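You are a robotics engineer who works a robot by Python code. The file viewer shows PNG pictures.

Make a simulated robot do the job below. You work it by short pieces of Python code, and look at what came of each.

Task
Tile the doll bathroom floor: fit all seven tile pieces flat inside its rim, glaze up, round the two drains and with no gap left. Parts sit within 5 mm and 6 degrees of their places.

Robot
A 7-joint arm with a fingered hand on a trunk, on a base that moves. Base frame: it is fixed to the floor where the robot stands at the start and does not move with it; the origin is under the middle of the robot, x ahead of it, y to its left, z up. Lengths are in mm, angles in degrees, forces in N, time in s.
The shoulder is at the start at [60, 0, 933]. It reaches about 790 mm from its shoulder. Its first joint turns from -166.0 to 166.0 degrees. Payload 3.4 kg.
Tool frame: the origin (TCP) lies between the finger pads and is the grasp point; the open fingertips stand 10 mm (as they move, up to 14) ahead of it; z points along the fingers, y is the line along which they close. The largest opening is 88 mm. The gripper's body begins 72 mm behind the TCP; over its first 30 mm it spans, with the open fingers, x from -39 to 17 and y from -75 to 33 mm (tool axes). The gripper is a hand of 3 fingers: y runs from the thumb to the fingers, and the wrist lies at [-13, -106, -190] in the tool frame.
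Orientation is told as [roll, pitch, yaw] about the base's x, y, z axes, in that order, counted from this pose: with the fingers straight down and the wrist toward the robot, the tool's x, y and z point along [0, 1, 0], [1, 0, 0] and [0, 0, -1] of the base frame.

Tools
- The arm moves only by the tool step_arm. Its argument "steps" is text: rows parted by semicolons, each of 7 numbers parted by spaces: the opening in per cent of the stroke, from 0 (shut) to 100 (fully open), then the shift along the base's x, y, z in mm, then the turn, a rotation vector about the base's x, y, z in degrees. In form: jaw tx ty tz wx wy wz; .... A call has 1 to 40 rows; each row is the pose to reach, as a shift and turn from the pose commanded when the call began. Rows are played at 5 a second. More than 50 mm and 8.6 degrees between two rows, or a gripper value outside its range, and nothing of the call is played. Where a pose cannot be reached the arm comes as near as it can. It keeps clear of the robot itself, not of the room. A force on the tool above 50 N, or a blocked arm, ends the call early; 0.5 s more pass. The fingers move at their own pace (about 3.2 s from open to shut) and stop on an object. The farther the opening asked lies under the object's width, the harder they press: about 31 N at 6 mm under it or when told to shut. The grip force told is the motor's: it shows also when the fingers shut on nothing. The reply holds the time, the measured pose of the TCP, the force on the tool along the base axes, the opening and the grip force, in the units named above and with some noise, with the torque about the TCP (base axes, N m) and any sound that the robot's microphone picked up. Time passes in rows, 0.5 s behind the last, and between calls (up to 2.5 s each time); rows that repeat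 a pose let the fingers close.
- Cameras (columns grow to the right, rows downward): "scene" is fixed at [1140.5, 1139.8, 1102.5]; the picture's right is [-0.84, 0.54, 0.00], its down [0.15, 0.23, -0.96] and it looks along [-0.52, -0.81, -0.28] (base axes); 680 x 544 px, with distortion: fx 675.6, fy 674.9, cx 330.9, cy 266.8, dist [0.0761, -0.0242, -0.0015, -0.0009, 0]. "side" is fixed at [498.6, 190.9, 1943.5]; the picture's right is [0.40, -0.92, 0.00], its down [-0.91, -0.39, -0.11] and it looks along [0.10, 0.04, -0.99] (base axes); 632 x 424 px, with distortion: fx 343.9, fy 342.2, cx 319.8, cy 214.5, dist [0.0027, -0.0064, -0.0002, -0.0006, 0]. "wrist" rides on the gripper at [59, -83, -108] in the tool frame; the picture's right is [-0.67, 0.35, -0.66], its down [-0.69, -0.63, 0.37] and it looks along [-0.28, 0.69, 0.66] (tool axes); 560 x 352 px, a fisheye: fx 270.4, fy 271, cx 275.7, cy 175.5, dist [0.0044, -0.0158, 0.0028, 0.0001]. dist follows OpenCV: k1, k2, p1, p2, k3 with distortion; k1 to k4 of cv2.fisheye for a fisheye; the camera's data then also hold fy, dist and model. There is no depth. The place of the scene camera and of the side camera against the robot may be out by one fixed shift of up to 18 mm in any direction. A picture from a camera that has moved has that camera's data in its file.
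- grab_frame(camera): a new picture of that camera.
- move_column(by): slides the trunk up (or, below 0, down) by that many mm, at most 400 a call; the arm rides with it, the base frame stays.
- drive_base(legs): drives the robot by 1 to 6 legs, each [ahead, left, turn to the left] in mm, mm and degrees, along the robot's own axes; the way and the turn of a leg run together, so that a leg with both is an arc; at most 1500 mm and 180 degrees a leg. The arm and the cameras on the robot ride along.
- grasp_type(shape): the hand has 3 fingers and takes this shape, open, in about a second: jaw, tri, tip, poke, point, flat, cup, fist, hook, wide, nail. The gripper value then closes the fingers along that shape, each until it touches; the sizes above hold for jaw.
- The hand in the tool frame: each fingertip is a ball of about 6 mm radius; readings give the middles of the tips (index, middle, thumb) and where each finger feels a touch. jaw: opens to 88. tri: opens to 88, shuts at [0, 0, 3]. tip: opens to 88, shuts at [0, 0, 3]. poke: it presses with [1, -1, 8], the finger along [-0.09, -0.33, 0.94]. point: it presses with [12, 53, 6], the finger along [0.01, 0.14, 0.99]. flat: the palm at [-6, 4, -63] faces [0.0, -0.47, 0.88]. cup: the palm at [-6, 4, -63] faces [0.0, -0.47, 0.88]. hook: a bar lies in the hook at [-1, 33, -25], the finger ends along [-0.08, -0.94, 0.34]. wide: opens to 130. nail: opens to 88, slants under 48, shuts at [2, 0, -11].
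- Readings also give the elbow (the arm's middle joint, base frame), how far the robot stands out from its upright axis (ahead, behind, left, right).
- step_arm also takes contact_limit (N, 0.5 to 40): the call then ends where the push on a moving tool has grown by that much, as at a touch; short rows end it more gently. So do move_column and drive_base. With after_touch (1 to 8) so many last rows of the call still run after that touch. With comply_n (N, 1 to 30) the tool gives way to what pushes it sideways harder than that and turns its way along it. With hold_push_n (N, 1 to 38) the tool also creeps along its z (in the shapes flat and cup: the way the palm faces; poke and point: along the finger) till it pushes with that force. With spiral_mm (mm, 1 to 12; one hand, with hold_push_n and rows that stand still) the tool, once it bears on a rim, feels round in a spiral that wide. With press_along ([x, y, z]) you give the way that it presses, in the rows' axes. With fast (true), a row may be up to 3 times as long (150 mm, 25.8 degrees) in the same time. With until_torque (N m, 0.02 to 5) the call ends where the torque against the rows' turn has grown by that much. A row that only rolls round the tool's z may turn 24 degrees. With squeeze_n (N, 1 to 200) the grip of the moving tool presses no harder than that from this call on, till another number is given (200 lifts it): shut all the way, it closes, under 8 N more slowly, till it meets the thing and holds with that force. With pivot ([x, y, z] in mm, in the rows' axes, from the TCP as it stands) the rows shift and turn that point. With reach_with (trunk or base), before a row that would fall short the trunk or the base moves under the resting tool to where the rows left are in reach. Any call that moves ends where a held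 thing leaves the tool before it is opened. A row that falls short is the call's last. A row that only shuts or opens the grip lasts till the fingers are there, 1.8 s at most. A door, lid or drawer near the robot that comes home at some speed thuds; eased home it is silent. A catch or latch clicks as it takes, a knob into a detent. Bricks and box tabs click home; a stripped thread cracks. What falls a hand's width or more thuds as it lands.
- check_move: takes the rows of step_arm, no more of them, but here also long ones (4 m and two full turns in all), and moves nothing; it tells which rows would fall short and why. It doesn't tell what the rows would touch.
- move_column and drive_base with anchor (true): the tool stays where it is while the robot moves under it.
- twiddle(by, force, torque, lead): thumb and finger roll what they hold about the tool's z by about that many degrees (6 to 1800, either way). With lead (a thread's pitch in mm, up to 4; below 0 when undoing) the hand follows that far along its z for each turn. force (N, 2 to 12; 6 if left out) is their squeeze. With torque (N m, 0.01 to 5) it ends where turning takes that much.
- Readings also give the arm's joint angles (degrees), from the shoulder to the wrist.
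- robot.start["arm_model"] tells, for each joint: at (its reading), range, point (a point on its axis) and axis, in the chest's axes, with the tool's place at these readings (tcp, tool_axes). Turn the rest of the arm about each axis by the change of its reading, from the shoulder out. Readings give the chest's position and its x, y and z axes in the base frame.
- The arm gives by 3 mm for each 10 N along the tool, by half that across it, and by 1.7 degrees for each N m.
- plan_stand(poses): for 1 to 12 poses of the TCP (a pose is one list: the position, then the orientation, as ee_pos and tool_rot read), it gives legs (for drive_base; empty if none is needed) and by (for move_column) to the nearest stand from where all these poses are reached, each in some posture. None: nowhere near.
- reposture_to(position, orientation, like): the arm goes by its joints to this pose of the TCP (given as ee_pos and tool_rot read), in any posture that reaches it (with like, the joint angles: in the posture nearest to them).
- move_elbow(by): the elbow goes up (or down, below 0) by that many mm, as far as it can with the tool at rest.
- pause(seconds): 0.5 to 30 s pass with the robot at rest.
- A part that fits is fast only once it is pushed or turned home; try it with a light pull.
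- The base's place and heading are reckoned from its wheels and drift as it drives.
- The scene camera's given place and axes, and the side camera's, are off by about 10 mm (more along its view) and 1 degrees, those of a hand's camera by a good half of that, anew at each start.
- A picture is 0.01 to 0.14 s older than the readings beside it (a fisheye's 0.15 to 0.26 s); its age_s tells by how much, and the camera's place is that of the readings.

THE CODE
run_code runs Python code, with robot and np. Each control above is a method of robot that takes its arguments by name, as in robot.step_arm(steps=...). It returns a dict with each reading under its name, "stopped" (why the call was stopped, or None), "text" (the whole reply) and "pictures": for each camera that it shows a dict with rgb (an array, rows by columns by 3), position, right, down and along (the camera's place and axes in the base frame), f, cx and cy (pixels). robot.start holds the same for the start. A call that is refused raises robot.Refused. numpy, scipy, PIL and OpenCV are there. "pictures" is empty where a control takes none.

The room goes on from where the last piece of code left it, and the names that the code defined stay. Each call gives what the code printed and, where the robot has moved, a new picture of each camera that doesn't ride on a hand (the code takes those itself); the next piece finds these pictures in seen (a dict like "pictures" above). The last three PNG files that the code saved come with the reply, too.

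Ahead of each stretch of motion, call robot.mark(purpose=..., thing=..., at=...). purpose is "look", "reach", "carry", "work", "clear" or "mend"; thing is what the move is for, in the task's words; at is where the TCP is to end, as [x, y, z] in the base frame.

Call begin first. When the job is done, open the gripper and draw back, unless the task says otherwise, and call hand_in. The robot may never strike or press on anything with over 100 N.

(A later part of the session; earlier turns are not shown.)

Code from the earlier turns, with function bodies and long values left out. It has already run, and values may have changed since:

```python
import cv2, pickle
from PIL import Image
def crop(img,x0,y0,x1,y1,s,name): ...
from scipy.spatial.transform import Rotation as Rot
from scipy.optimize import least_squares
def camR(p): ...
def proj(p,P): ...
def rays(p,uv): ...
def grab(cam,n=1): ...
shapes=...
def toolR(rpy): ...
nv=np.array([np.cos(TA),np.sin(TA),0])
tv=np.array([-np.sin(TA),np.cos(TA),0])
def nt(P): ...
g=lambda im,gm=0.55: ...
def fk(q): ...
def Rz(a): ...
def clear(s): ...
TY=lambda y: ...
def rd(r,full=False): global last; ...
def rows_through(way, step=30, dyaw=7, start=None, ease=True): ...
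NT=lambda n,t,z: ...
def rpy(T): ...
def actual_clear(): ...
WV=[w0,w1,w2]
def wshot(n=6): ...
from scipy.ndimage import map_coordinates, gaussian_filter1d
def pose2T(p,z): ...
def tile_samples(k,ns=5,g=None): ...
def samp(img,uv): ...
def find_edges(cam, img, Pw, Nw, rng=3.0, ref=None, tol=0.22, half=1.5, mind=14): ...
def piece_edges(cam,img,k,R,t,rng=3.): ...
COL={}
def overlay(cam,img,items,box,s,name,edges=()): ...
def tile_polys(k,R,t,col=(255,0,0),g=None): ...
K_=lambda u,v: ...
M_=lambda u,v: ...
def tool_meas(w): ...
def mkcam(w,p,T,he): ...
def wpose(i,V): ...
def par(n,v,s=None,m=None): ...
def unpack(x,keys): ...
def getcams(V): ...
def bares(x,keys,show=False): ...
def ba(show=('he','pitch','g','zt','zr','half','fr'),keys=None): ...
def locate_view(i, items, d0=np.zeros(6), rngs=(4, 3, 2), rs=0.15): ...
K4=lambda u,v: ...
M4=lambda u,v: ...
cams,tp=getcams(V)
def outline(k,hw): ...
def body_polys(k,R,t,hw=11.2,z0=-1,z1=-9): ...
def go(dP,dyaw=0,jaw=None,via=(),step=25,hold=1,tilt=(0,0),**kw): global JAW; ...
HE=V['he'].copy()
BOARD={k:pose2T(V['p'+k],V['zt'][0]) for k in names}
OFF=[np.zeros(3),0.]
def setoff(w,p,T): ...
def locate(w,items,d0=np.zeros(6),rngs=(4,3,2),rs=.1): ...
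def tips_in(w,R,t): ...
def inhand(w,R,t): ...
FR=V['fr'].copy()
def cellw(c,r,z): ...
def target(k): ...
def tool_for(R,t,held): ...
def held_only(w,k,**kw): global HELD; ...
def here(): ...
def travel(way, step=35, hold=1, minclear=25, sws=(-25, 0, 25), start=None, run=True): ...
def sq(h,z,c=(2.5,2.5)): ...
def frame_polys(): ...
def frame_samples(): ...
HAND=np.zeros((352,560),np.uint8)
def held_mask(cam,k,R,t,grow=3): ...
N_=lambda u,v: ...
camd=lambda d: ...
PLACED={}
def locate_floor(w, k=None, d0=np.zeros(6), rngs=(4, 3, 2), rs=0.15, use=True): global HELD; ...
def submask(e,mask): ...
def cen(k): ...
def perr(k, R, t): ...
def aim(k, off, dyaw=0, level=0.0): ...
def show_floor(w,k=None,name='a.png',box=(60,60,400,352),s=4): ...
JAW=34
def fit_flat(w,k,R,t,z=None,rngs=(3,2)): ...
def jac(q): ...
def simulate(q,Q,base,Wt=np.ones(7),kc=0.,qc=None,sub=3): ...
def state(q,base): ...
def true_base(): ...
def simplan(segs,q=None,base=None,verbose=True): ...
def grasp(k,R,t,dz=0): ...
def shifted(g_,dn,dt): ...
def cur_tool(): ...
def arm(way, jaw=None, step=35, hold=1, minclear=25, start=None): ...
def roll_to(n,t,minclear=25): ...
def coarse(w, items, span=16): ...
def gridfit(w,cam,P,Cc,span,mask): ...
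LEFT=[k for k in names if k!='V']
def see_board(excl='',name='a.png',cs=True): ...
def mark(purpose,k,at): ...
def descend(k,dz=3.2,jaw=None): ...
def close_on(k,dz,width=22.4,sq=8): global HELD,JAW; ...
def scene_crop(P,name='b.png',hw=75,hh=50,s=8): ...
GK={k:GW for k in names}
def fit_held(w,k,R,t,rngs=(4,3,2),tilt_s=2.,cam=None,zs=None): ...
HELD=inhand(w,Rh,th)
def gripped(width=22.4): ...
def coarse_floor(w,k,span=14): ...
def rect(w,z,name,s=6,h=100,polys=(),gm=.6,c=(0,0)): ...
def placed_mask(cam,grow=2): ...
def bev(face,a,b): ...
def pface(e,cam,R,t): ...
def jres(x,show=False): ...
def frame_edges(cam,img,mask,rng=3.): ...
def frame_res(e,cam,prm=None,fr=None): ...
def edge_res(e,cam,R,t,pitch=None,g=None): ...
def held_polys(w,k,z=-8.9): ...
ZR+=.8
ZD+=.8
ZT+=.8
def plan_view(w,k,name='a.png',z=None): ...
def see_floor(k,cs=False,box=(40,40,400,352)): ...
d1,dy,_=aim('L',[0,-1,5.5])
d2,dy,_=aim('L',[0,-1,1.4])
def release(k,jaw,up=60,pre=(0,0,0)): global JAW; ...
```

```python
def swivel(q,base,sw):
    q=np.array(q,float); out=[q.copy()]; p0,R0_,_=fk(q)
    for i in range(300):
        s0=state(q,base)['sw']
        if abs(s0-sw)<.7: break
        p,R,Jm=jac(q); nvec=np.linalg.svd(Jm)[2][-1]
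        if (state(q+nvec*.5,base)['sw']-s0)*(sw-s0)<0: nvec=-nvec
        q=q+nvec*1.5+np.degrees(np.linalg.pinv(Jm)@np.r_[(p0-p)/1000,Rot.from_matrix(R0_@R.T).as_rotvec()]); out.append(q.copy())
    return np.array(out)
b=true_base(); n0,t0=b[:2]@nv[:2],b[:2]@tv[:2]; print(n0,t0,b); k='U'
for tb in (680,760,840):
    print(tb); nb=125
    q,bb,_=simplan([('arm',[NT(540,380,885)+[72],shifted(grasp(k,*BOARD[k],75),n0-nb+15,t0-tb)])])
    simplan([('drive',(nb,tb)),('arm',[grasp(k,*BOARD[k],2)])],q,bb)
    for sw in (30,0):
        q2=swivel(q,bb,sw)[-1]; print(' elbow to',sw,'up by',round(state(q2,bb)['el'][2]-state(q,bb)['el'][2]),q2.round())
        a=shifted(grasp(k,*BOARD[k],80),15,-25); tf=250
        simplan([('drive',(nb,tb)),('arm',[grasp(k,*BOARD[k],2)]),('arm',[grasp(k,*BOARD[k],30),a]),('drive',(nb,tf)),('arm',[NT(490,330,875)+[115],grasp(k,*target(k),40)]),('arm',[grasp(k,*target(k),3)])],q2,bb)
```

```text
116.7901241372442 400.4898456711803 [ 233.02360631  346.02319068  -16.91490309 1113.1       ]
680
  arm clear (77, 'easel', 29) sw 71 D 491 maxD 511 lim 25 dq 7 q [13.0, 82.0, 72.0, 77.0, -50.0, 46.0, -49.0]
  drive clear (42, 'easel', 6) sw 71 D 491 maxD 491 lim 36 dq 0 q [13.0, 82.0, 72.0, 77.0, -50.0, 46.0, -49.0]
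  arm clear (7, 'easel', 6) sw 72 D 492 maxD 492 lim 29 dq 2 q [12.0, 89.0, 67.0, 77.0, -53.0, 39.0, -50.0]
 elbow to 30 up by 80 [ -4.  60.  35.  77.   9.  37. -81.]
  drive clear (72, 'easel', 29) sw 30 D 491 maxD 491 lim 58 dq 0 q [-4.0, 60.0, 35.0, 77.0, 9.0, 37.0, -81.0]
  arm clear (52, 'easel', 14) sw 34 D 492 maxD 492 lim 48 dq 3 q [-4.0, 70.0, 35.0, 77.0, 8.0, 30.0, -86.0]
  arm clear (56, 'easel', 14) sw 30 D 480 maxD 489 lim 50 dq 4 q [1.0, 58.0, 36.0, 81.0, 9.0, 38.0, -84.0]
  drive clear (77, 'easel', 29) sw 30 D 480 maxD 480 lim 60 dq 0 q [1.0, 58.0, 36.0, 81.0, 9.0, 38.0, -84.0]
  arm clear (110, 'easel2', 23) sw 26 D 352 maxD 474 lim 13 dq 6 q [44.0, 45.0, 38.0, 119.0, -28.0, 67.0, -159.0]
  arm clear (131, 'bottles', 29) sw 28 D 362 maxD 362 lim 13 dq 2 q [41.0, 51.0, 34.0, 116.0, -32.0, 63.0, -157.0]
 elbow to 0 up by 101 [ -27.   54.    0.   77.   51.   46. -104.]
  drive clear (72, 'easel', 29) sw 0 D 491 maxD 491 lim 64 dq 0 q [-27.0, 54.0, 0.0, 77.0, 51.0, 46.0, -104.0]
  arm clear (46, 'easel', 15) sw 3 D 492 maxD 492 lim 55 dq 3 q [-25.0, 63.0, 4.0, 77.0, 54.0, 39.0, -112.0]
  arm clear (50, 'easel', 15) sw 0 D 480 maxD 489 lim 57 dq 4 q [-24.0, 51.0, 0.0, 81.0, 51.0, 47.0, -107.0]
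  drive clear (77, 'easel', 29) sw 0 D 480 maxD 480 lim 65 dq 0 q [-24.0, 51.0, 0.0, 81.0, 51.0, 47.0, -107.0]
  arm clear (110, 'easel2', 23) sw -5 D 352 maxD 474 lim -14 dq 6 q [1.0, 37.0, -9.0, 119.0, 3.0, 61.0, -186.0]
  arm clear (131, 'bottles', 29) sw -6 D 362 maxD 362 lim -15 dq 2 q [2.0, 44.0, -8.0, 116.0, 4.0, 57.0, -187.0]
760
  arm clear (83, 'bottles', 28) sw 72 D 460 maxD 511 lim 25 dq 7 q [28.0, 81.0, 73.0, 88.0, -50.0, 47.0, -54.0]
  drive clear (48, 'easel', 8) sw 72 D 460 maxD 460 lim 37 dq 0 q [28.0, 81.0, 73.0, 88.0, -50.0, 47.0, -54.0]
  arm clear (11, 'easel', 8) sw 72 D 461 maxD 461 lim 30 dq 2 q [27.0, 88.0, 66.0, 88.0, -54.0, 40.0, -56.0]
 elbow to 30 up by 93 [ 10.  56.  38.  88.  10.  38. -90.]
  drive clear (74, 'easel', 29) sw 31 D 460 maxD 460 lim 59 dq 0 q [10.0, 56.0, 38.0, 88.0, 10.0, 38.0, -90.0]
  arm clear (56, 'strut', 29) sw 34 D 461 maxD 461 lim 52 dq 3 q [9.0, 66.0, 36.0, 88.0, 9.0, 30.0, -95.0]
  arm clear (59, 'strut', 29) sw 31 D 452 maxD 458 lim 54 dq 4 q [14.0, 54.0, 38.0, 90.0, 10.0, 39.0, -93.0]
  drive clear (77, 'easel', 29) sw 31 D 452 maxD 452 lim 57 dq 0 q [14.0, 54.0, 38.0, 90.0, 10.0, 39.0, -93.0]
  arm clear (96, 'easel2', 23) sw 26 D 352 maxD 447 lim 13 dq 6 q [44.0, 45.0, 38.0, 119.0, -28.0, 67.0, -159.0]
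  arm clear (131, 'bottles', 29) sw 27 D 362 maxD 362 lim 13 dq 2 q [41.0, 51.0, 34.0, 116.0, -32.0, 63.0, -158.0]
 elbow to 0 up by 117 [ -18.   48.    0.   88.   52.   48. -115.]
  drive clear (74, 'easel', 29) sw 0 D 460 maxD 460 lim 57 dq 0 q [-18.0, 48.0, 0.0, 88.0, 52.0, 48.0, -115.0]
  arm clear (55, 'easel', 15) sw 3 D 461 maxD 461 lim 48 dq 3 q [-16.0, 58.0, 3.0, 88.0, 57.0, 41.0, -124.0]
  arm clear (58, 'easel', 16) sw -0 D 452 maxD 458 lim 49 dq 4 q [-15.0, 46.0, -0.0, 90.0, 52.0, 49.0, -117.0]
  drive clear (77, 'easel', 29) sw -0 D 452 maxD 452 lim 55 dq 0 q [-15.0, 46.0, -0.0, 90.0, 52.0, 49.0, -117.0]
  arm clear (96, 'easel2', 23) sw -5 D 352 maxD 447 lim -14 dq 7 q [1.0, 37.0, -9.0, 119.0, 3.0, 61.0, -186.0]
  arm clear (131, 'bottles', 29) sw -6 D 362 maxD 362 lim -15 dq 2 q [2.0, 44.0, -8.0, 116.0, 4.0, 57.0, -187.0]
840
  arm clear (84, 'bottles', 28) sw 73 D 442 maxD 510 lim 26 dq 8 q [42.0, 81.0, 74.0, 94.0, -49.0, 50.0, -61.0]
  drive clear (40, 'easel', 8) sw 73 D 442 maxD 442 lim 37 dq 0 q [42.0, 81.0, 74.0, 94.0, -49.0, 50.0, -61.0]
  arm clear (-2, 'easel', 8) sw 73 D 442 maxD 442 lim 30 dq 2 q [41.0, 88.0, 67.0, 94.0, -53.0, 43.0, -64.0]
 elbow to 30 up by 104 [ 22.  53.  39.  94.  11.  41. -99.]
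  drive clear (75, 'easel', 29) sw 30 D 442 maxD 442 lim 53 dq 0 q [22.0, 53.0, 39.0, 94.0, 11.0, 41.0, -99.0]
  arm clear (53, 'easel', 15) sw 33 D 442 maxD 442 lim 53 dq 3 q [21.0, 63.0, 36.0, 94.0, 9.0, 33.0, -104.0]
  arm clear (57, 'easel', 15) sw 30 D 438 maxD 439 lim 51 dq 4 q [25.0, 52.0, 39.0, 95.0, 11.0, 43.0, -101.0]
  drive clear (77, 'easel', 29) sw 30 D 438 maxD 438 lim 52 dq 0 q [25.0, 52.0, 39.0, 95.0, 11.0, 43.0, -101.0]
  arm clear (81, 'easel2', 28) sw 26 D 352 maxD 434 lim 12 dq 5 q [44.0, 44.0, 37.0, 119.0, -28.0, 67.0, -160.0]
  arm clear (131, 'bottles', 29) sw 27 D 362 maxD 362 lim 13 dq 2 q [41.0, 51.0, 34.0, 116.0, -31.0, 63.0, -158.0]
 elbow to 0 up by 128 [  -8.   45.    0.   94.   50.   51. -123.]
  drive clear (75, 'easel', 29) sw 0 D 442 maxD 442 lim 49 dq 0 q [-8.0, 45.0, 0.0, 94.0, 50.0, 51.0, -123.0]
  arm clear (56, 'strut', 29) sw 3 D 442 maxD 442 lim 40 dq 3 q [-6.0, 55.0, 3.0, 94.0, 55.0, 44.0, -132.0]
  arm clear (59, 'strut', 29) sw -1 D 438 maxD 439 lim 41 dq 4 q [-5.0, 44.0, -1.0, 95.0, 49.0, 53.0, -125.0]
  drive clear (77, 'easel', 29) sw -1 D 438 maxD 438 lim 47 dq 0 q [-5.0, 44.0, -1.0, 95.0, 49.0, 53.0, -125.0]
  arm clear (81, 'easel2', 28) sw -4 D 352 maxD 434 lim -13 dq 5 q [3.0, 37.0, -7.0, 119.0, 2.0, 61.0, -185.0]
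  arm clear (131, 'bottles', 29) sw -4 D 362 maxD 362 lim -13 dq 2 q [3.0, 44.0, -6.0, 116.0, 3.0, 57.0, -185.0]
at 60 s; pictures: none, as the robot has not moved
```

```python
def arm(way,jaw=None,step=35,hold=1,minclear=25,start=None,level=True):
    p,y=start or cur_tool(); jaw=JAW if jaw is None else jaw
    _,_,res=simplan([('arm',way)]); assert res[0][0]>=minclear and res[0][1]>3
    rel=[list(np.array(q[:3])-p)+[q[3]-y,q[4] if len(q)>4 else jaw] for q in way]
    Tn=Rz(rel[-1][3])@toolR(last['tool_rot']); tl=Rot.from_matrix(TY(rpy(Tn)[2])@Tn.T).as_rotvec(degrees=True)[:2]
    if not level or np.linalg.norm(tl)<.5: tl=(0,0)
    st,Q=rows_through(rel,step=step,start=[0,0,0,0,JAW]); c=robot.check_move(steps=st); assert 'every row is in reach' in c,c['text']
    r=go(rel[-1][:3],rel[-1][3],rel[-1][4],via=rel[:-1],step=step,hold=hold,tilt=tl); assert r['stopped'] is None,r['text']; return r
def elbow_to(sw):
    bb=true_base(); q=last['joint angles']; q2=swivel(q,bb,sw)[-1]; by=round(float(state(q2,bb)['el'][2]-state(q,bb)['el'][2])); print('elbow by',by)
    r=rd(robot.move_elbow(by=by)); print(actual_clear()); return r
k='U'; mark('reach',k,grasp(k,*BOARD[k],2)); nb,tb=125,740
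arm([NT(540,380,885)+[72],shifted(grasp(k,*BOARD[k],72),n0-nb+12,t0-tb)],jaw=40,hold=0)
elbow_to(35)
roll_to(nb,tb,minclear=45)
w=see_board(); print(tips_in(w,*BOARD[k]),nt(np.r_[true_base()[:2],0]),true_base()); print([(e['k'],e['ref'].round()) for e in w['E']])
simplan([('arm',[grasp(k,*BOARD[k],2)])])
```

```text
arm clear (84, 'bottles', 28) sw 71 D 464 maxD 511 lim 25 dq 8 q [25.0, 81.0, 72.0, 86.0, -50.0, 46.0, -52.0]
{'stopped': None, 'clock': 65.3, 'ee_pos': [759.6, 452.8, 868.7], 'tool_rot': [0.0, 0.0, 76.9], 'contact_force': [0.1, -0.3, -0.2], 'torque': [0.02, 0.05, -0.02], 'grip_width': 33.9, 'grip_force': 0.0, 'fingertips': [[4.7, 23.9, 2.9], [-8.4, 24.4, 3.8], [0.1, -24.1, 3.5]], 'joint angles': [25.5, 81.2, 72.5, 87.6, -50.9, 45.3, -50.7], 'elbow': [502.6, 168.7, 1141.5], "joints allow a turn about the tool's z of": [40.0, -70.0], 'trunk travel left (down, up)': [-587.0, 3.0], 'robot x, y, heading': [238.5, 341.3, -17.7], 'chest position': [233.7, 341.8, 1112.8]}
elbow by 86
{'stopped': None, 'clock': 66.8, 'ee_pos': [759.8, 452.2, 868.9], 'tool_rot': [0.1, 0.0, 77.1], 'contact_force': [0.0, 0.6, -0.5], 'torque': [-0.01, 0.0, 0.0], 'grip_width': 33.9, 'grip_force': 0.1, 'fingertips': [[4.7, 23.9, 2.9], [-8.4, 24.4, 3.8], [0.1, -24.1, 3.5]], 'joint angles': [11.9, 59.7, 44.9, 87.6, -1.6, 35.9, -80.5], 'elbow': [508.8, 228.2, 1223.3], 'trunk travel left (down, up)': [-587.0, 3.0], 'robot x, y, heading': [238.5, 341.3, -17.7], 'chest position': [233.7, 341.8, 1112.9]}
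((104, 'strut', 27), np.float64(37.9), 461)
  drive clear (71, 'easel', 29) sw 38 D 461 maxD 461 lim 58 dq 0 q [12.0, 60.0, 45.0, 88.0, -2.0, 36.0, -80.0]
leg [9.2, 339.0, 0.0]
{'stopped': None, 'clock': 69.1, 'ee_pos': [869.0, 776.7, 869.2], 'tool_rot': [0.0, 0.0, 77.4], 'contact_force': [0.5, -0.9, -0.5], 'torque': [-0.01, 0.0, 0.02], 'grip_width': 33.9, 'grip_force': 0.1, 'fingertips': [[4.7, 23.9, 2.9], [-8.4, 24.4, 3.8], [0.1, -24.1, 3.5]], 'joint angles': [12.0, 59.7, 44.9, 87.6, -1.7, 35.9, -80.5], 'elbow': [619.1, 552.4, 1222.2], 'trunk travel left (down, up)': [-587.0, 3.0], 'robot x, y, heading': [345.8, 659.6, -16.8], 'chest position': [343.8, 666.5, 1114.2]}
view 23 tcp [867.37 776.51 869.51] [ 0.15  0.09 77.31]
coarse [ 0.036 -5.     4.   ] 39
located [-5.64  3.41  0.97  0.    0.    0.42] [('U', 26)] res 0.18
[[ 19.25  28.4   72.5 ]
 [ 32.34  29.    71.58]
 [ 24.2  -19.56  71.94]] [[119.2 742.    0. ]] [ 339.15989636  670.58696477  -16.25185744 1114.2       ]
[('U', array([ 59.,  89., 138.], dtype=float32))]
  arm clear (51, 'easel', 14) sw 41 D 472 maxD 472 lim 48 dq 4 q [10.0, 70.0, 42.0, 84.0, -4.0, 30.0, -85.0]
at 69 s; pictures: scene, side, a.png
```

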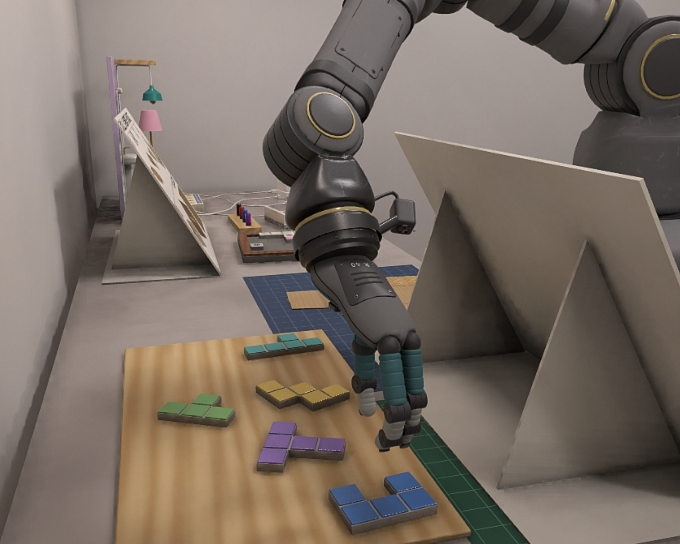

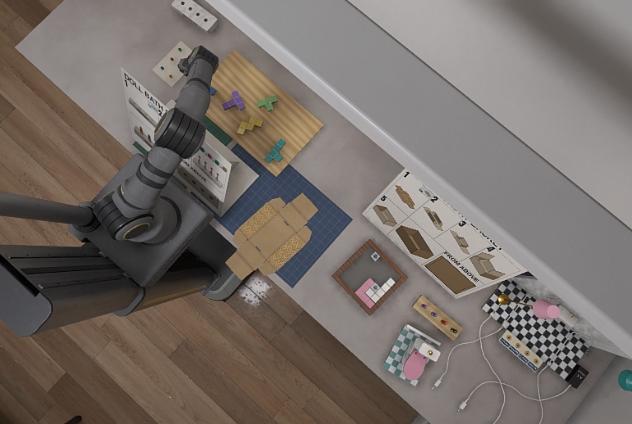

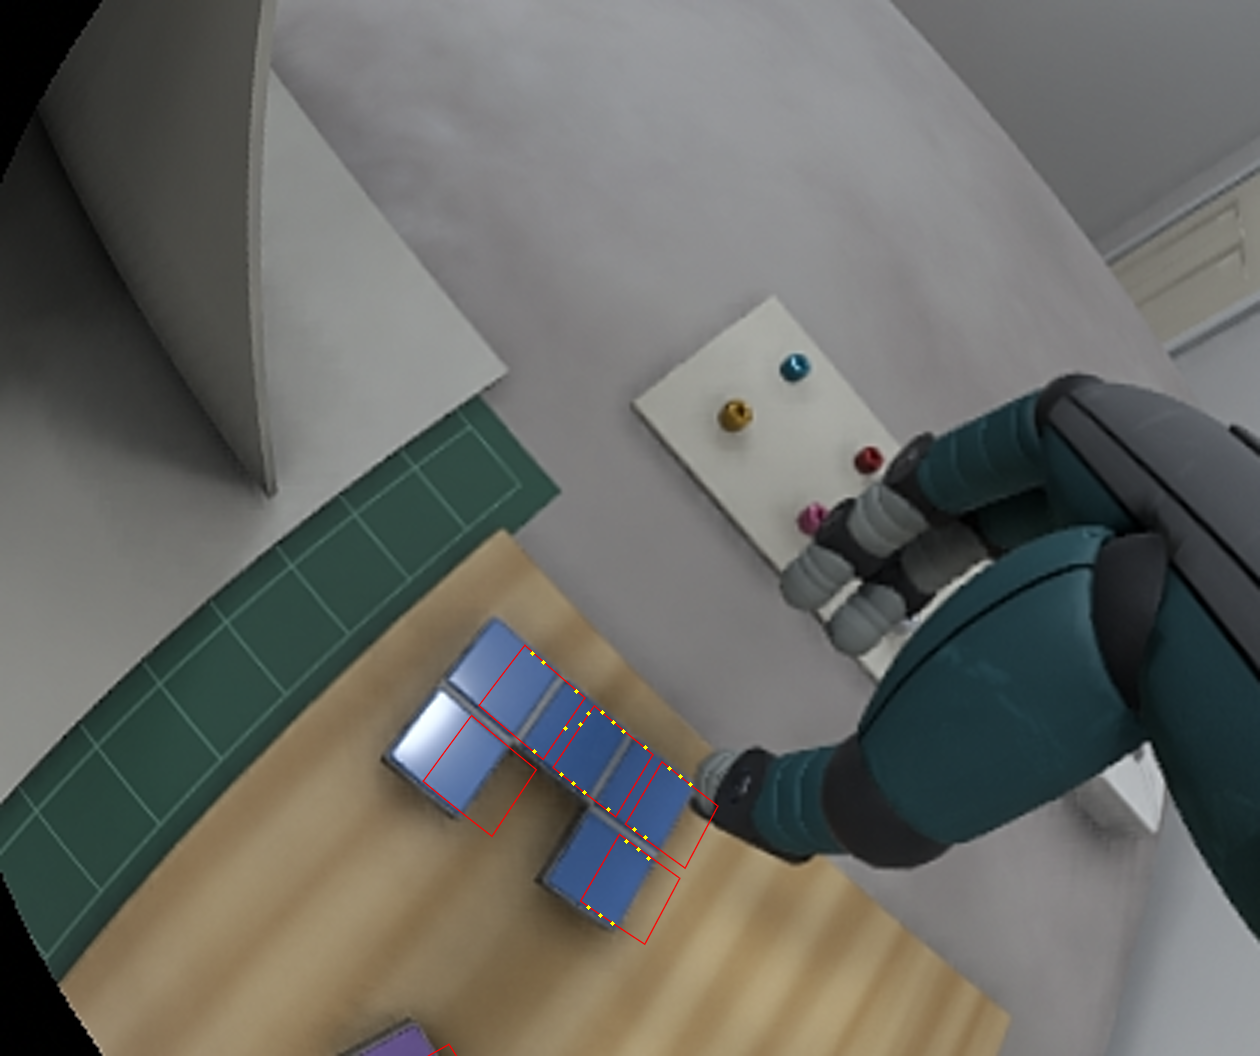

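```python
COL['U']=np.array([59,89,138.])
def huematch(c,k):
    c=np.asarray(c,float); v=c-c.mean(-1,keepdims=True); nv_=np.linalg.norm(v,axis=-1)
    if k=='L': return (nv_<.08*c.mean(-1))&(c.mean(-1)>115)
    vr=COL[k]-COL[k].mean(); cs=v@vr/np.linalg.norm(vr)/(nv_+1e-6)
    return (cs>(.992 if k=='W' else .93))&(nv_>(.7 if k=='W' else .4)*np.linalg.norm(vr))&(c.mean(-1)>.55*COL[k].mean())
_pe=piece_edges
def piece_edges(cam,img,k,R,t,rng=3.):
    if cam['model']!='fisheye': return _pe(cam,img,k,R,t,rng)
    sm=tile_samples(k); Pw=sm[:,:3]@R.T+t; Nw=sm[:,3:6]@R.T; Tw=np.cross(Nw,[0,0,1.])
    ok=np.ones(len(sm),bool)
    for a,b in ((3.5,-1.5),(3.5,1.5),(5,0)): ok&=huematch(samp(img,proj(cam,Pw-Nw*a+Tw*b)),k)
    if k=='Y': u=proj(cam,Pw).round().astype(int); ok&=HAND[u[:,1].clip(0,351),u[:,0].clip(0,559)]==0
    if ok.sum()<8: return None
    sm=sm[ok]; idx,uv,sc=find_edges(cam,img,Pw[ok],Nw[ok],rng,None)
    if len(idx)<8: return None
    return dict(k=k,sm=sm[idx],uv=uv,sc=sc,rc=rays(cam,uv)@camR(cam).T,ref=np.median(samp(img,proj(cam,(Pw-Nw*5)[ok])),0))
def coarse(w,items,span=20):
    p,T=tool_meas(w); p=p+OFF[0]*[1,1,0]; T=Rz(OFF[1])@T; cam=mkcam(w,p,T,HE); xs=np.arange(-span,span+.1,1); sc=np.zeros((len(xs),len(xs)))
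    for k,R,t in items:
        M=cv2.GaussianBlur(huematch(w['f32'],k).astype(np.float32),(0,0),1)*(HAND==0); M[[0,-1]]=0; M[:,[0,-1]]=0; P=[];sg=[]
        for x,y in shapes[k]:
            for a in (-14,-9,-3,3,9,14):
                for b in (-14,-9,-3,3,9,14):
                    ins=(x+round(a/24),y-round(b/24)) in shapes[k]
                    if ins and max(abs(a),abs(b))>10: continue
                    P.append(t+R@[x*24+a,-y*24+b,0]); sg.append(1 if ins else -1)
        P=np.array(P); D=np.array([[dx,dy,0] for dx in xs for dy in xs]); u=proj(cam,(P[None]-D[:,None]).reshape(-1,3))
        sc+=(map_coordinates(M,[u[:,1],u[:,0]],order=1,mode='nearest').reshape(len(D),-1)@np.array(sg)).reshape(sc.shape)
    i,j=np.unravel_index(sc.argmax(),sc.shape); print('coarse',xs[i],xs[j],sc.max().round()); return np.r_[xs[i],xs[j],0,0,0,0]
w=WV[-1]; items=[(kk,*BOARD[kk]) for kk in LEFT]; locate(w,items,d0=coarse(w,items))
overlay(w['cam'],w['rgb'],sum((tile_polys(*i) for i in items),[]),(80,150,330,352),5,'a.png',w['E'])
print(w['tool'][0],tips_in(w,*BOARD[k]),nt(np.r_[true_base()[:2],0]),true_base()); fit_held(w,k,*BOARD[k],tilt_s=.1)
simplan([('arm',[grasp(k,*BOARD[k],2)])])
def scene_tips(w,name='b.png'):
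    s_=grab('scene',4); p,T=w['tool']; P=p+np.array(w['reading']['fingertips'])@T.T; u=proj(cams['sc'],P); c=u.mean(0).astype(int); x0,y0=max(0,c[0]-70),min(c[1]-50,444)
    im=crop(s_['rgb'],x0,y0,x0+140,y0+100,8,name).copy()
    for uu,PP,rr in zip(u,P,(5.3,5.3,6.2)): cv2.circle(im,tuple(((uu-[x0,y0]+.5)*8).astype(int)),int(rr*8*675/((PP-cams['sc']['position'])@cams['sc']['along'])),(255,0,0),1)
    Image.fromarray(im).save(name)
scene_tips(w)
```

```text
coarse 10.0 -2.0 76.0
located [ 9.57 -1.82  0.28  0.02  0.02 -0.09] [('U', 92)] res 0.2
[871.2954289  787.2075404  869.63828968] [[ 29.02  28.65  71.82]
 [ 42.12  29.22  70.9 ]
 [ 33.9  -19.33  71.25]] [[128.5 743.9   0. ]] [ 348.53863284  669.60210581  -16.34328681 1114.2       ]
held U moved [-0.42 -0.41  1.32  0.01 -0.02  0.06 20.39] n 93 res 0.11 sd [0.13 0.12 0.38 0.1  0.1  0.11 0.08]
  arm clear (55, 'easel', 14) sw 41 D 463 maxD 463 lim 49 dq 3 q [11.0, 69.0, 42.0, 87.0, -4.0, 29.0, -85.0]
at 69 s; pictures: a.png, b.png
```

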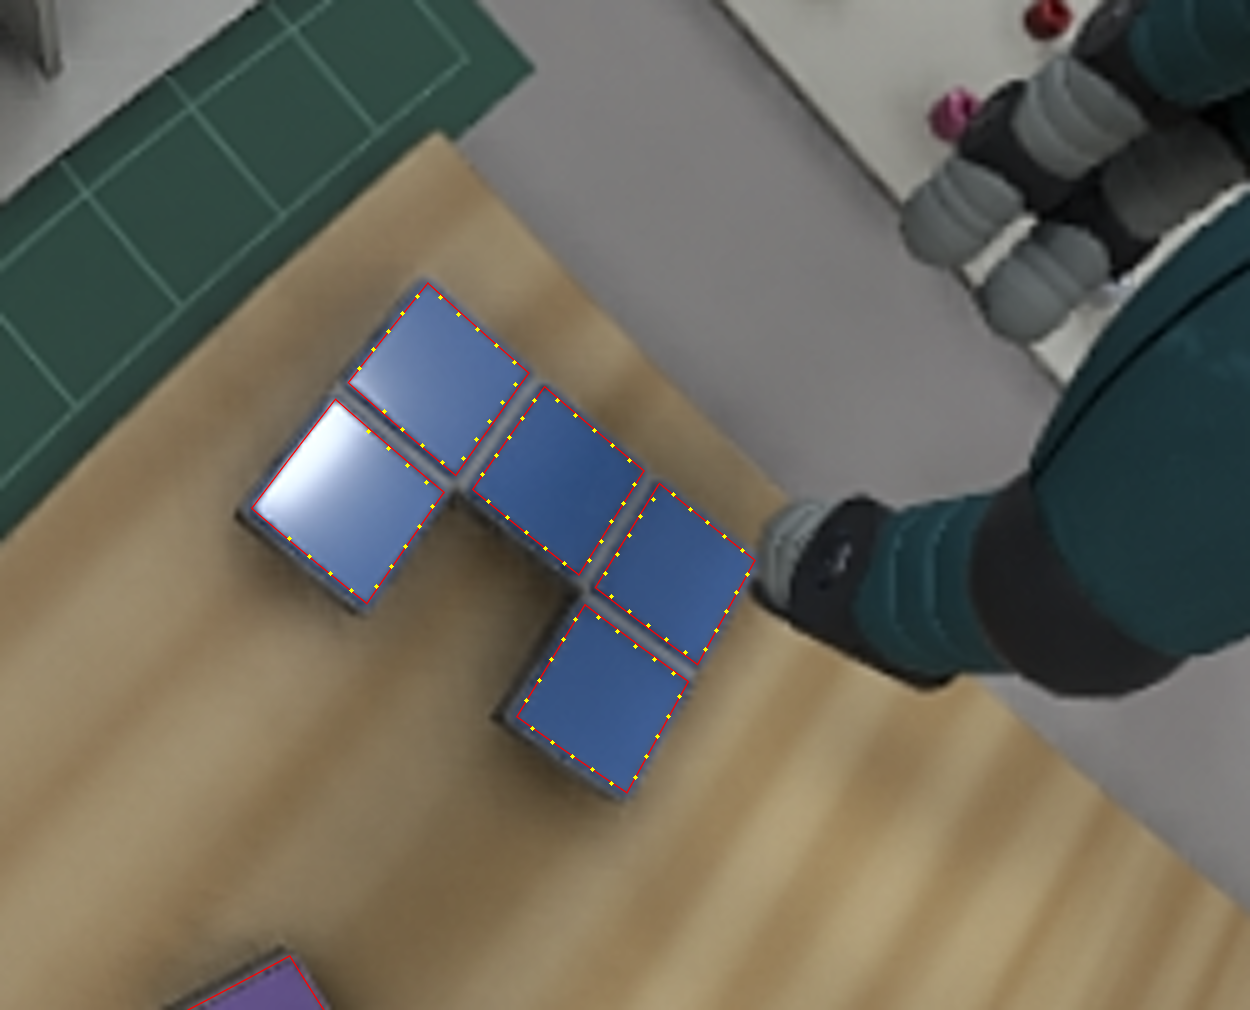

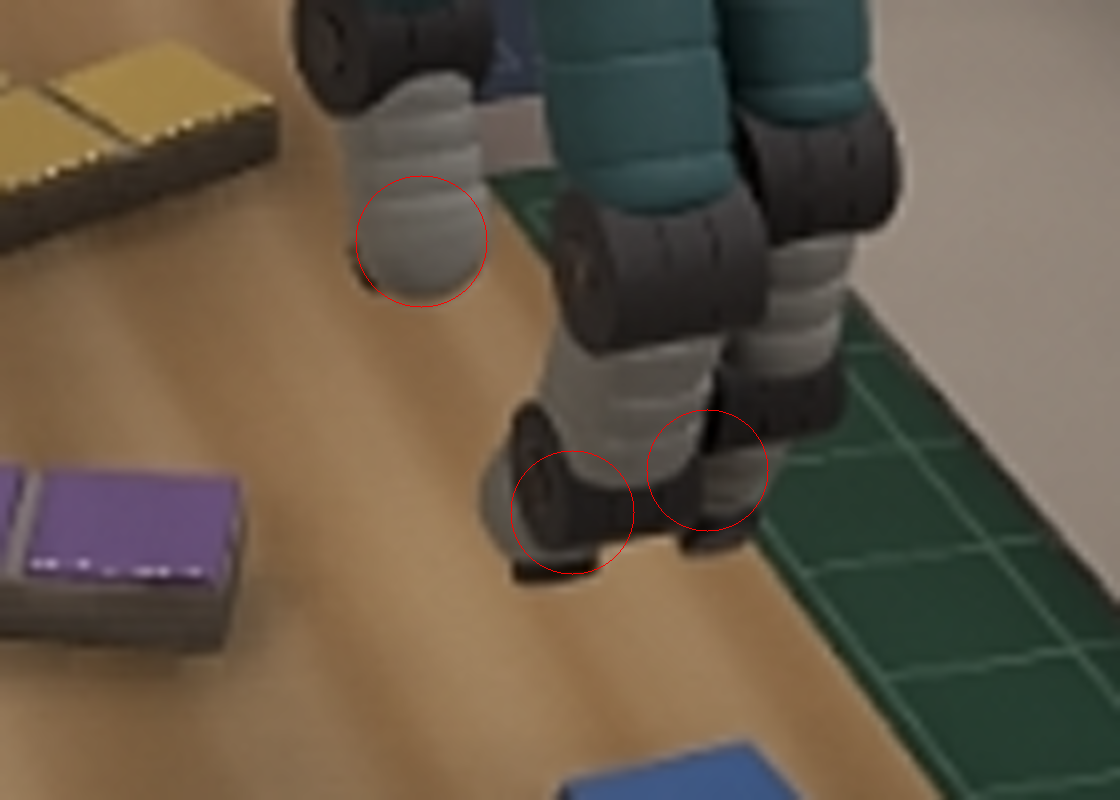

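```python
def locate(w,items,d0=np.zeros(6),rngs=(4,3,2),rs=.1):
    p,T=tool_meas(w); p=p+OFF[0]*[1,1,0]; T=Rz(OFF[1])@T; d=np.array(d0,float)
    tool=lambda d:(p+d[:3],Rot.from_rotvec(np.radians(d[3:6])).as_matrix()@T); cam=lambda d:mkcam(w,*tool(d),HE)
    for rng in rngs:
        Ed=[(piece_edges(cam(d),w['f32'],k,R,t,rng),R,t) for k,R,t in items]; Ed=[e for e in Ed if e[0]]; g0=np.array([GK[e[0]['k']] for e in Ed])
        r=least_squares(lambda d:np.concatenate([edge_res(e,cam(d),R,t,g=d[6+i])/.35 for i,(e,R,t) in enumerate(Ed)]+[d[3:5]/rs,(d[6:]-g0)/.5]),np.r_[d[:6],g0],loss='soft_l1'); d=r.x
    print('located',d.round(2),[(e['k'],len(e['uv'])) for e,_,_ in Ed],'res',np.median(np.abs(r.fun)*.35).round(2))
    for i,(e,_,_) in enumerate(Ed):
        if len(e['uv'])>50: GK[e['k']]=d[6+i]
    w['tool']=tool(d); w['cam']=cam(d); w['E']=[e[0] for e in Ed]; setoff(w,*tool(d)); return tool(d)
locate(w,items)
w=descend('U',3.6); tp_=(w['tool'][0]-BOARD['U'][1])@BOARD['U'][0]
assert len(w['E'][0]['uv'])>40
w=close_on('U',2.0)
```

```text
located [ 0.43  0.42 -1.02 -0.01  0.02 -0.07 20.4 ] [('U', 93)] res 0.12
  arm clear (56, 'easel', 14) sw 41 D 462 maxD 462 lim 49 dq 3 q [11.0, 69.0, 42.0, 87.0, -4.0, 29.0, -85.0]
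{'stopped': None, 'clock': 71.4, 'ee_pos': [857.6, 776.0, 799.3], 'tool_rot': [0.0, 0.1, 77.4], 'contact_force': [0.9, -0.3, 0.7], 'mean force': [-0.16, 0.1, -0.15], 'torque': [0.0, 0.03, -0.02], 'grip_width': 33.9, 'grip_force': 0.0, 'fingertips': [[4.7, 23.9, 2.9], [-8.4, 24.4, 3.8], [0.1, -24.1, 3.5]], 'joint angles': [11.3, 68.9, 42.3, 86.7, -3.9, 29.6, -84.8], 'elbow': [632.6, 548.8, 1183.4], "joints allow a turn about the tool's z of": [210.0, -70.0], 'trunk travel left (down, up)': [-587.0, 3.0], 'robot x, y, heading': [345.7, 659.4, -16.8], 'chest position': [344.0, 667.0, 1114.3]}
view 24 tcp [856.96 773.22 800.12] [ 0.13  0.1  77.26]
located [-1.37 -3.6   0.29  0.   -0.01 -0.1  20.78] [('U', 69)] res 0.18
U flat: moved [ 0.01 -0.01 -0.  ] n 50 res 0.19 error 
tcp in piece [23.36 -2.76  5.09] [[ 18.6   21.13   2.16]
 [ 31.7   21.66   1.24]
 [ 23.31 -26.86   1.63]]
last correction [ 1.21  2.56 -3.09]
{'stopped': None, 'clock': 73.4, 'ee_pos': [858.5, 777.0, 797.8], 'tool_rot': [0.0, 0.1, 77.4], 'contact_force': [0.3, 0.0, 0.0], 'mean force': [0.25, 0.29, 0.02], 'torque': [0.01, 0.04, -0.02], 'grip_width': 20.7, 'grip_force': 7.9, 'fingertips': [[4.7, 16.2, 2.9], [-9.8, 15.6, 3.1], [-0.3, -16.0, 1.8]], 'touch': [[4.9, 12.3, 3.1], [-10.5, 12.4, 2.9], [0.4, -10.6, 1.8]], 'joint angles': [10.8, 69.5, 42.1, 86.0, -4.0, 29.5, -84.7], 'elbow': [631.7, 551.0, 1180.3], "joints allow a turn about the tool's z of": [200.0, -70.0], 'trunk travel left (down, up)': [-587.0, 3.0], 'robot x, y, heading': [345.7, 659.4, -16.8], 'chest position': [344.0, 667.0, 1114.3]}
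view 25 tcp [859.29 776.34 796.94] [ 0.13  0.09 77.42]
held U moved [-0.02  0.79  0.08 -0.11  0.19 -1.   20.74] n 58 res 0.21 sd [0.24 0.2  0.36 0.37 0.5  0.22 0.12]
tcp in piece [24.03 -0.78  1.95] [[ 19.01  15.33  -0.95]
 [ 33.52  15.02  -1.13]
 [ 24.65 -16.77   0.13]]
at 73 s; pictures: scene, side, a.png, b.png
```

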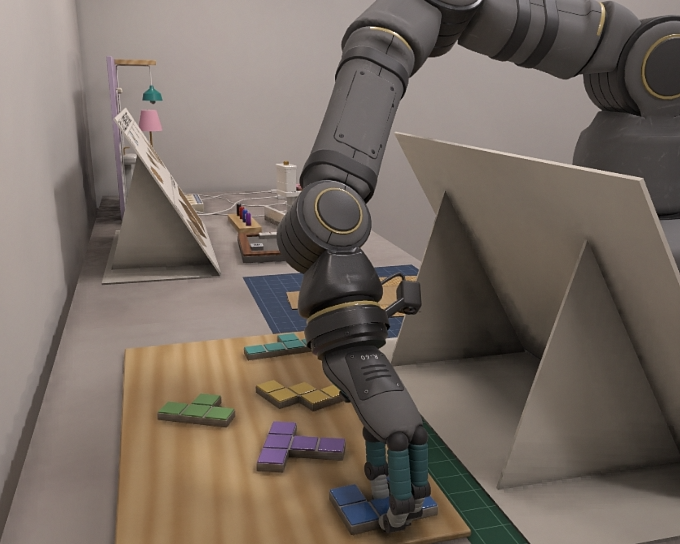

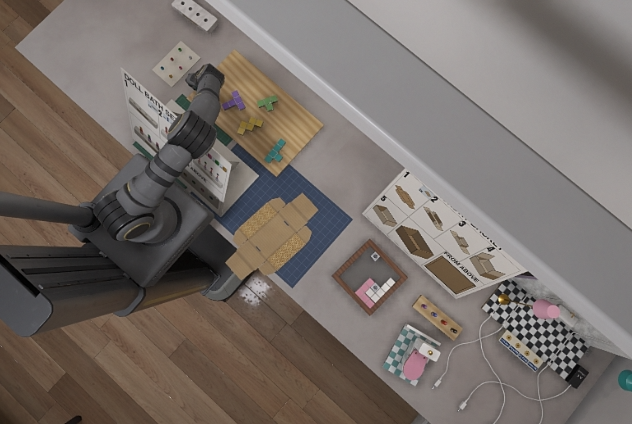

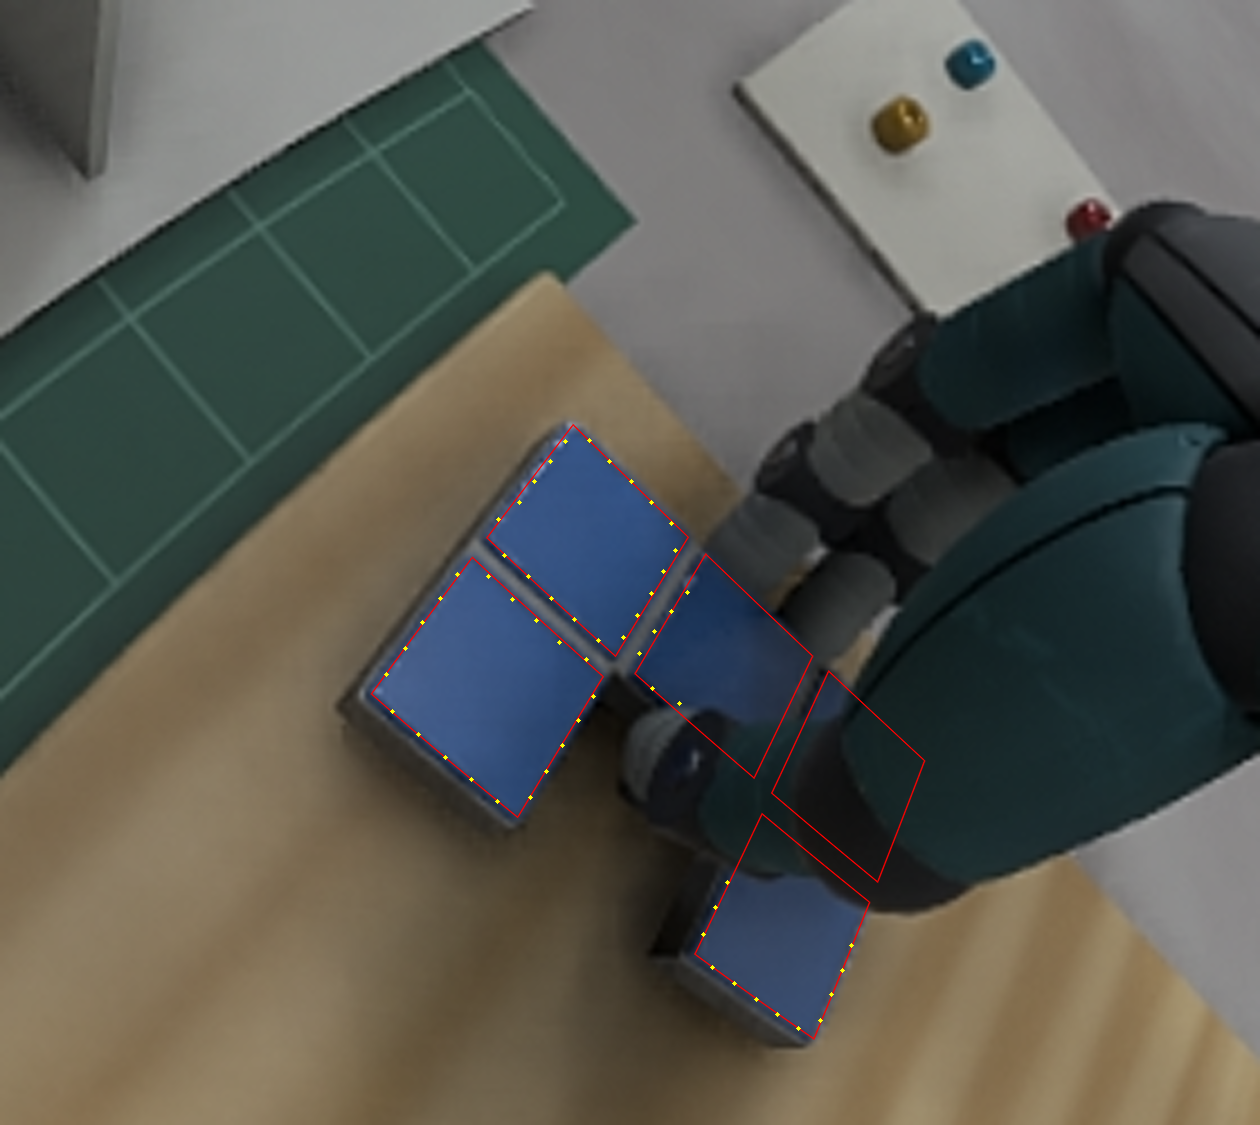

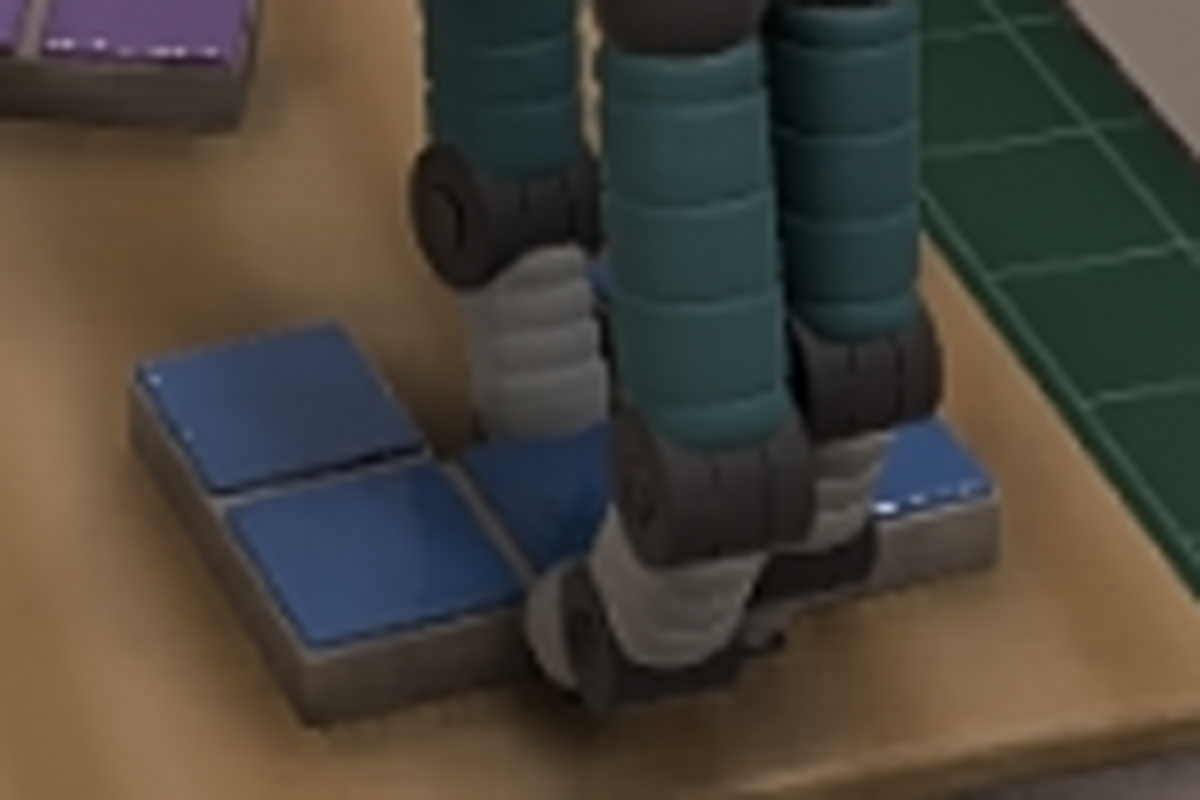

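```python
k='U'; LEFT.remove(k); pT,TT=tool_for(*target(k),HELD); mark('carry',k,pT)
a=shifted(grasp(k,*BOARD[k],75),10,-30); a[3]+=6
for tf in (280,330,380):
    print(tf); simplan([('arm',[grasp(k,*BOARD[k],25),a]),('drive',(122,tf)),('arm',[NT(490,370,875)+[120],grasp(k,*target(k),40)]),('arm',[grasp(k,*target(k),3)])])
arm([grasp(k,*BOARD[k],25),a],step=14,hold=0,start=here()); assert gripped()
w=wshot(); Rh,th=held_only(w,k); print(((w['tool'][0]-th)@Rh).round(2)); assert np.degrees(np.arccos(Rh[2,2]))<6
roll_to(122,330); assert gripped()
pT,TT=tool_for(*target(k),HELD); yT=rpy(TT)[2]
arm([NT(490,370,875)+[120],list(pT+NT(4,20,50))+[yT-3],list(pT+[0,0,28])+[yT]],hold=2)
w=see_floor(k,True)
```

```text
280
  arm clear (59, 'easel', 14) sw 40 D 460 maxD 462 lim 50 dq 5 q [17.0, 61.0, 47.0, 88.0, -3.0, 42.0, -87.0]
  drive clear (82, 'easel', 29) sw 40 D 460 maxD 460 lim 57 dq 0 q [17.0, 61.0, 47.0, 88.0, -3.0, 42.0, -87.0]
  arm clear (109, 'easel2', 23) sw 34 D 360 maxD 455 lim 15 dq 7 q [56.0, 50.0, 45.0, 117.0, -38.0, 72.0, -157.0]
  arm clear (131, 'bottles', 29) sw 35 D 370 maxD 370 lim 15 dq 2 q [53.0, 57.0, 41.0, 114.0, -41.0, 69.0, -155.0]
330
  arm clear (59, 'easel', 14) sw 40 D 460 maxD 462 lim 50 dq 5 q [17.0, 61.0, 47.0, 88.0, -3.0, 42.0, -87.0]
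  drive clear (82, 'easel', 29) sw 40 D 460 maxD 460 lim 57 dq 0 q [17.0, 61.0, 47.0, 88.0, -3.0, 42.0, -87.0]
  arm clear (115, 'easel2', 23) sw 33 D 375 maxD 455 lim 8 dq 7 q [61.0, 51.0, 43.0, 113.0, -41.0, 75.0, -164.0]
  arm clear (131, 'bottles', 29) sw 34 D 384 maxD 384 lim 9 dq 2 q [58.0, 57.0, 40.0, 110.0, -44.0, 71.0, -162.0]
380
  arm clear (59, 'easel', 14) sw 40 D 460 maxD 462 lim 50 dq 5 q [17.0, 61.0, 47.0, 88.0, -3.0, 42.0, -87.0]
  drive clear (81, 'easel', 29) sw 40 D 460 maxD 460 lim 57 dq 0 q [17.0, 61.0, 47.0, 88.0, -3.0, 42.0, -87.0]
  arm clear (110, 'strut', 27) sw 32 D 395 maxD 456 lim 2 dq 7 q [64.0, 52.0, 41.0, 108.0, -44.0, 77.0, -170.0]
  arm clear (131, 'bottles', 29) sw 33 D 404 maxD 404 lim 2 dq 2 q [62.0, 58.0, 38.0, 105.0, -47.0, 74.0, -169.0]
  arm clear (59, 'easel', 14) sw 40 D 460 maxD 462 lim 50 dq 5 q [17.0, 61.0, 47.0, 88.0, -3.0, 42.0, -87.0]
{'stopped': None, 'clock': 75.7, 'ee_pos': [860.3, 745.0, 868.2], 'tool_rot': [0.2, 0.1, 82.9], 'contact_force': [0.2, -0.3, -0.2], 'torque': [0.01, 0.02, -0.02], 'grip_width': 20.5, 'grip_force': 8.2, 'fingertips': [[4.7, 16.2, 2.9], [-9.8, 15.6, 3.1], [-0.3, -16.0, 1.8]], 'touch': [[5.0, 12.1, 3.1], [-9.6, 11.0, 2.5], [0.0, -11.6, 2.3]], 'joint angles': [16.8, 61.0, 46.5, 86.9, -3.6, 42.1, -87.2], 'elbow': [615.7, 536.9, 1220.2], "joints allow a turn about the tool's z of": [90.0, -80.0], 'trunk travel left (down, up)': [-587.0, 3.0], 'robot x, y, heading': [345.7, 659.4, -16.8], 'chest position': [344.0, 666.9, 1114.3]}
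view 26 tcp [861.33 745.32 869.33] [ 0.23  0.02 83.02]
held U moved [-0.88 -1.29  1.55  0.38  2.37  0.16 20.4 ] n 72 res 0.23 sd [0.17 0.21 0.35 0.29 0.34 0.18 0.1 ]
in hand [24.75 -0.2  -0.65] piece rpy [-0.03  2.71 -7.35]
[24.75  0.62  0.42]
  drive clear (84, 'easel', 29) sw 40 D 463 maxD 463 lim 57 dq 0 q [17.0, 61.0, 46.0, 87.0, -4.0, 42.0, -87.0]
leg [-14.0, -412.1, 0.0]
{'stopped': None, 'clock': 78.3, 'ee_pos': [727.5, 359.8, 868.1], 'tool_rot': [0.3, 0.1, 82.7], 'contact_force': [0.4, 0.5, 0.2], 'torque': [-0.02, 0.03, -0.01], 'grip_width': 19.0, 'grip_force': 7.8, 'fingertips': [[4.7, 16.2, 2.9], [-9.8, 15.6, 3.1], [-1.2, -16.0, 2.0]], 'touch': [[5.7, 12.3, 2.6], [-10.4, 11.9, 3.1], [-1.2, -11.3, 1.5]], 'joint angles': [16.8, 61.0, 46.5, 86.9, -3.6, 42.1, -87.2], 'elbow': [479.6, 150.5, 1221.0], 'trunk travel left (down, up)': [-587.0, 3.0], 'robot x, y, heading': [211.8, 287.5, -17.3], 'chest position': [210.2, 283.9, 1114.2]}
  arm clear (114, 'easel2', 23) sw 34 D 379 maxD 458 lim 8 dq 7 q [60.0, 53.0, 42.0, 112.0, -43.0, 74.0, -164.0]
{'stopped': None, 'clock': 81.9, 'ee_pos': [451.3, 55.0, 831.5], 'tool_rot': [0.0, -0.1, 157.4], 'contact_force': [0.2, 0.9, -0.4], 'mean force': [-0.54, -0.45, -0.71], 'torque': [0.0, 0.04, 0.0], 'grip_width': 19.7, 'grip_force': 7.5, 'fingertips': [[4.9, 14.9, 2.9], [-9.8, 15.6, 3.1], [-0.1, -15.6, 2.3]], 'touch': [[5.1, 11.0, 2.9], [-9.8, 11.0, 3.1], [0.2, -11.6, 2.2]], 'joint angles': [59.1, 53.4, 41.5, 110.3, -42.3, 74.9, -164.9], 'elbow': [343.6, 49.6, 1252.7], "joints allow a turn about the tool's z of": [150.0, -40.0], 'trunk travel left (down, up)': [-587.0, 3.0], 'robot x, y, heading': [211.8, 287.7, -17.3], 'chest position': [210.1, 283.6, 1113.0]}
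view 27 tcp [451.22  54.54 831.03] [  0.02  -0.1  157.36]
coarse [ 0.014 -5.    -1.   ] 82
held U moved [ 0.48  0.94 -0.27  0.72  2.74  2.24 19.59] n 64 res 0.32 sd [0.2  0.28 0.46 0.38 0.35 0.17 0.12]
floor [-5.56 -2.14  1.51  0.24 -0.27 -0.65] 27 [('V', 96), ('L', 93)] res 0.25 sd [0.19 0.13 0.21 0.16 0.16 0.09]
U error [ 4.24 -3.89 28.82 -2.73 -2.59  1.62]
force in floor axes [ 0.6 -0.3 -0.7]
at 82 s; pictures: scene, side, a.png, b.png, c.png
```

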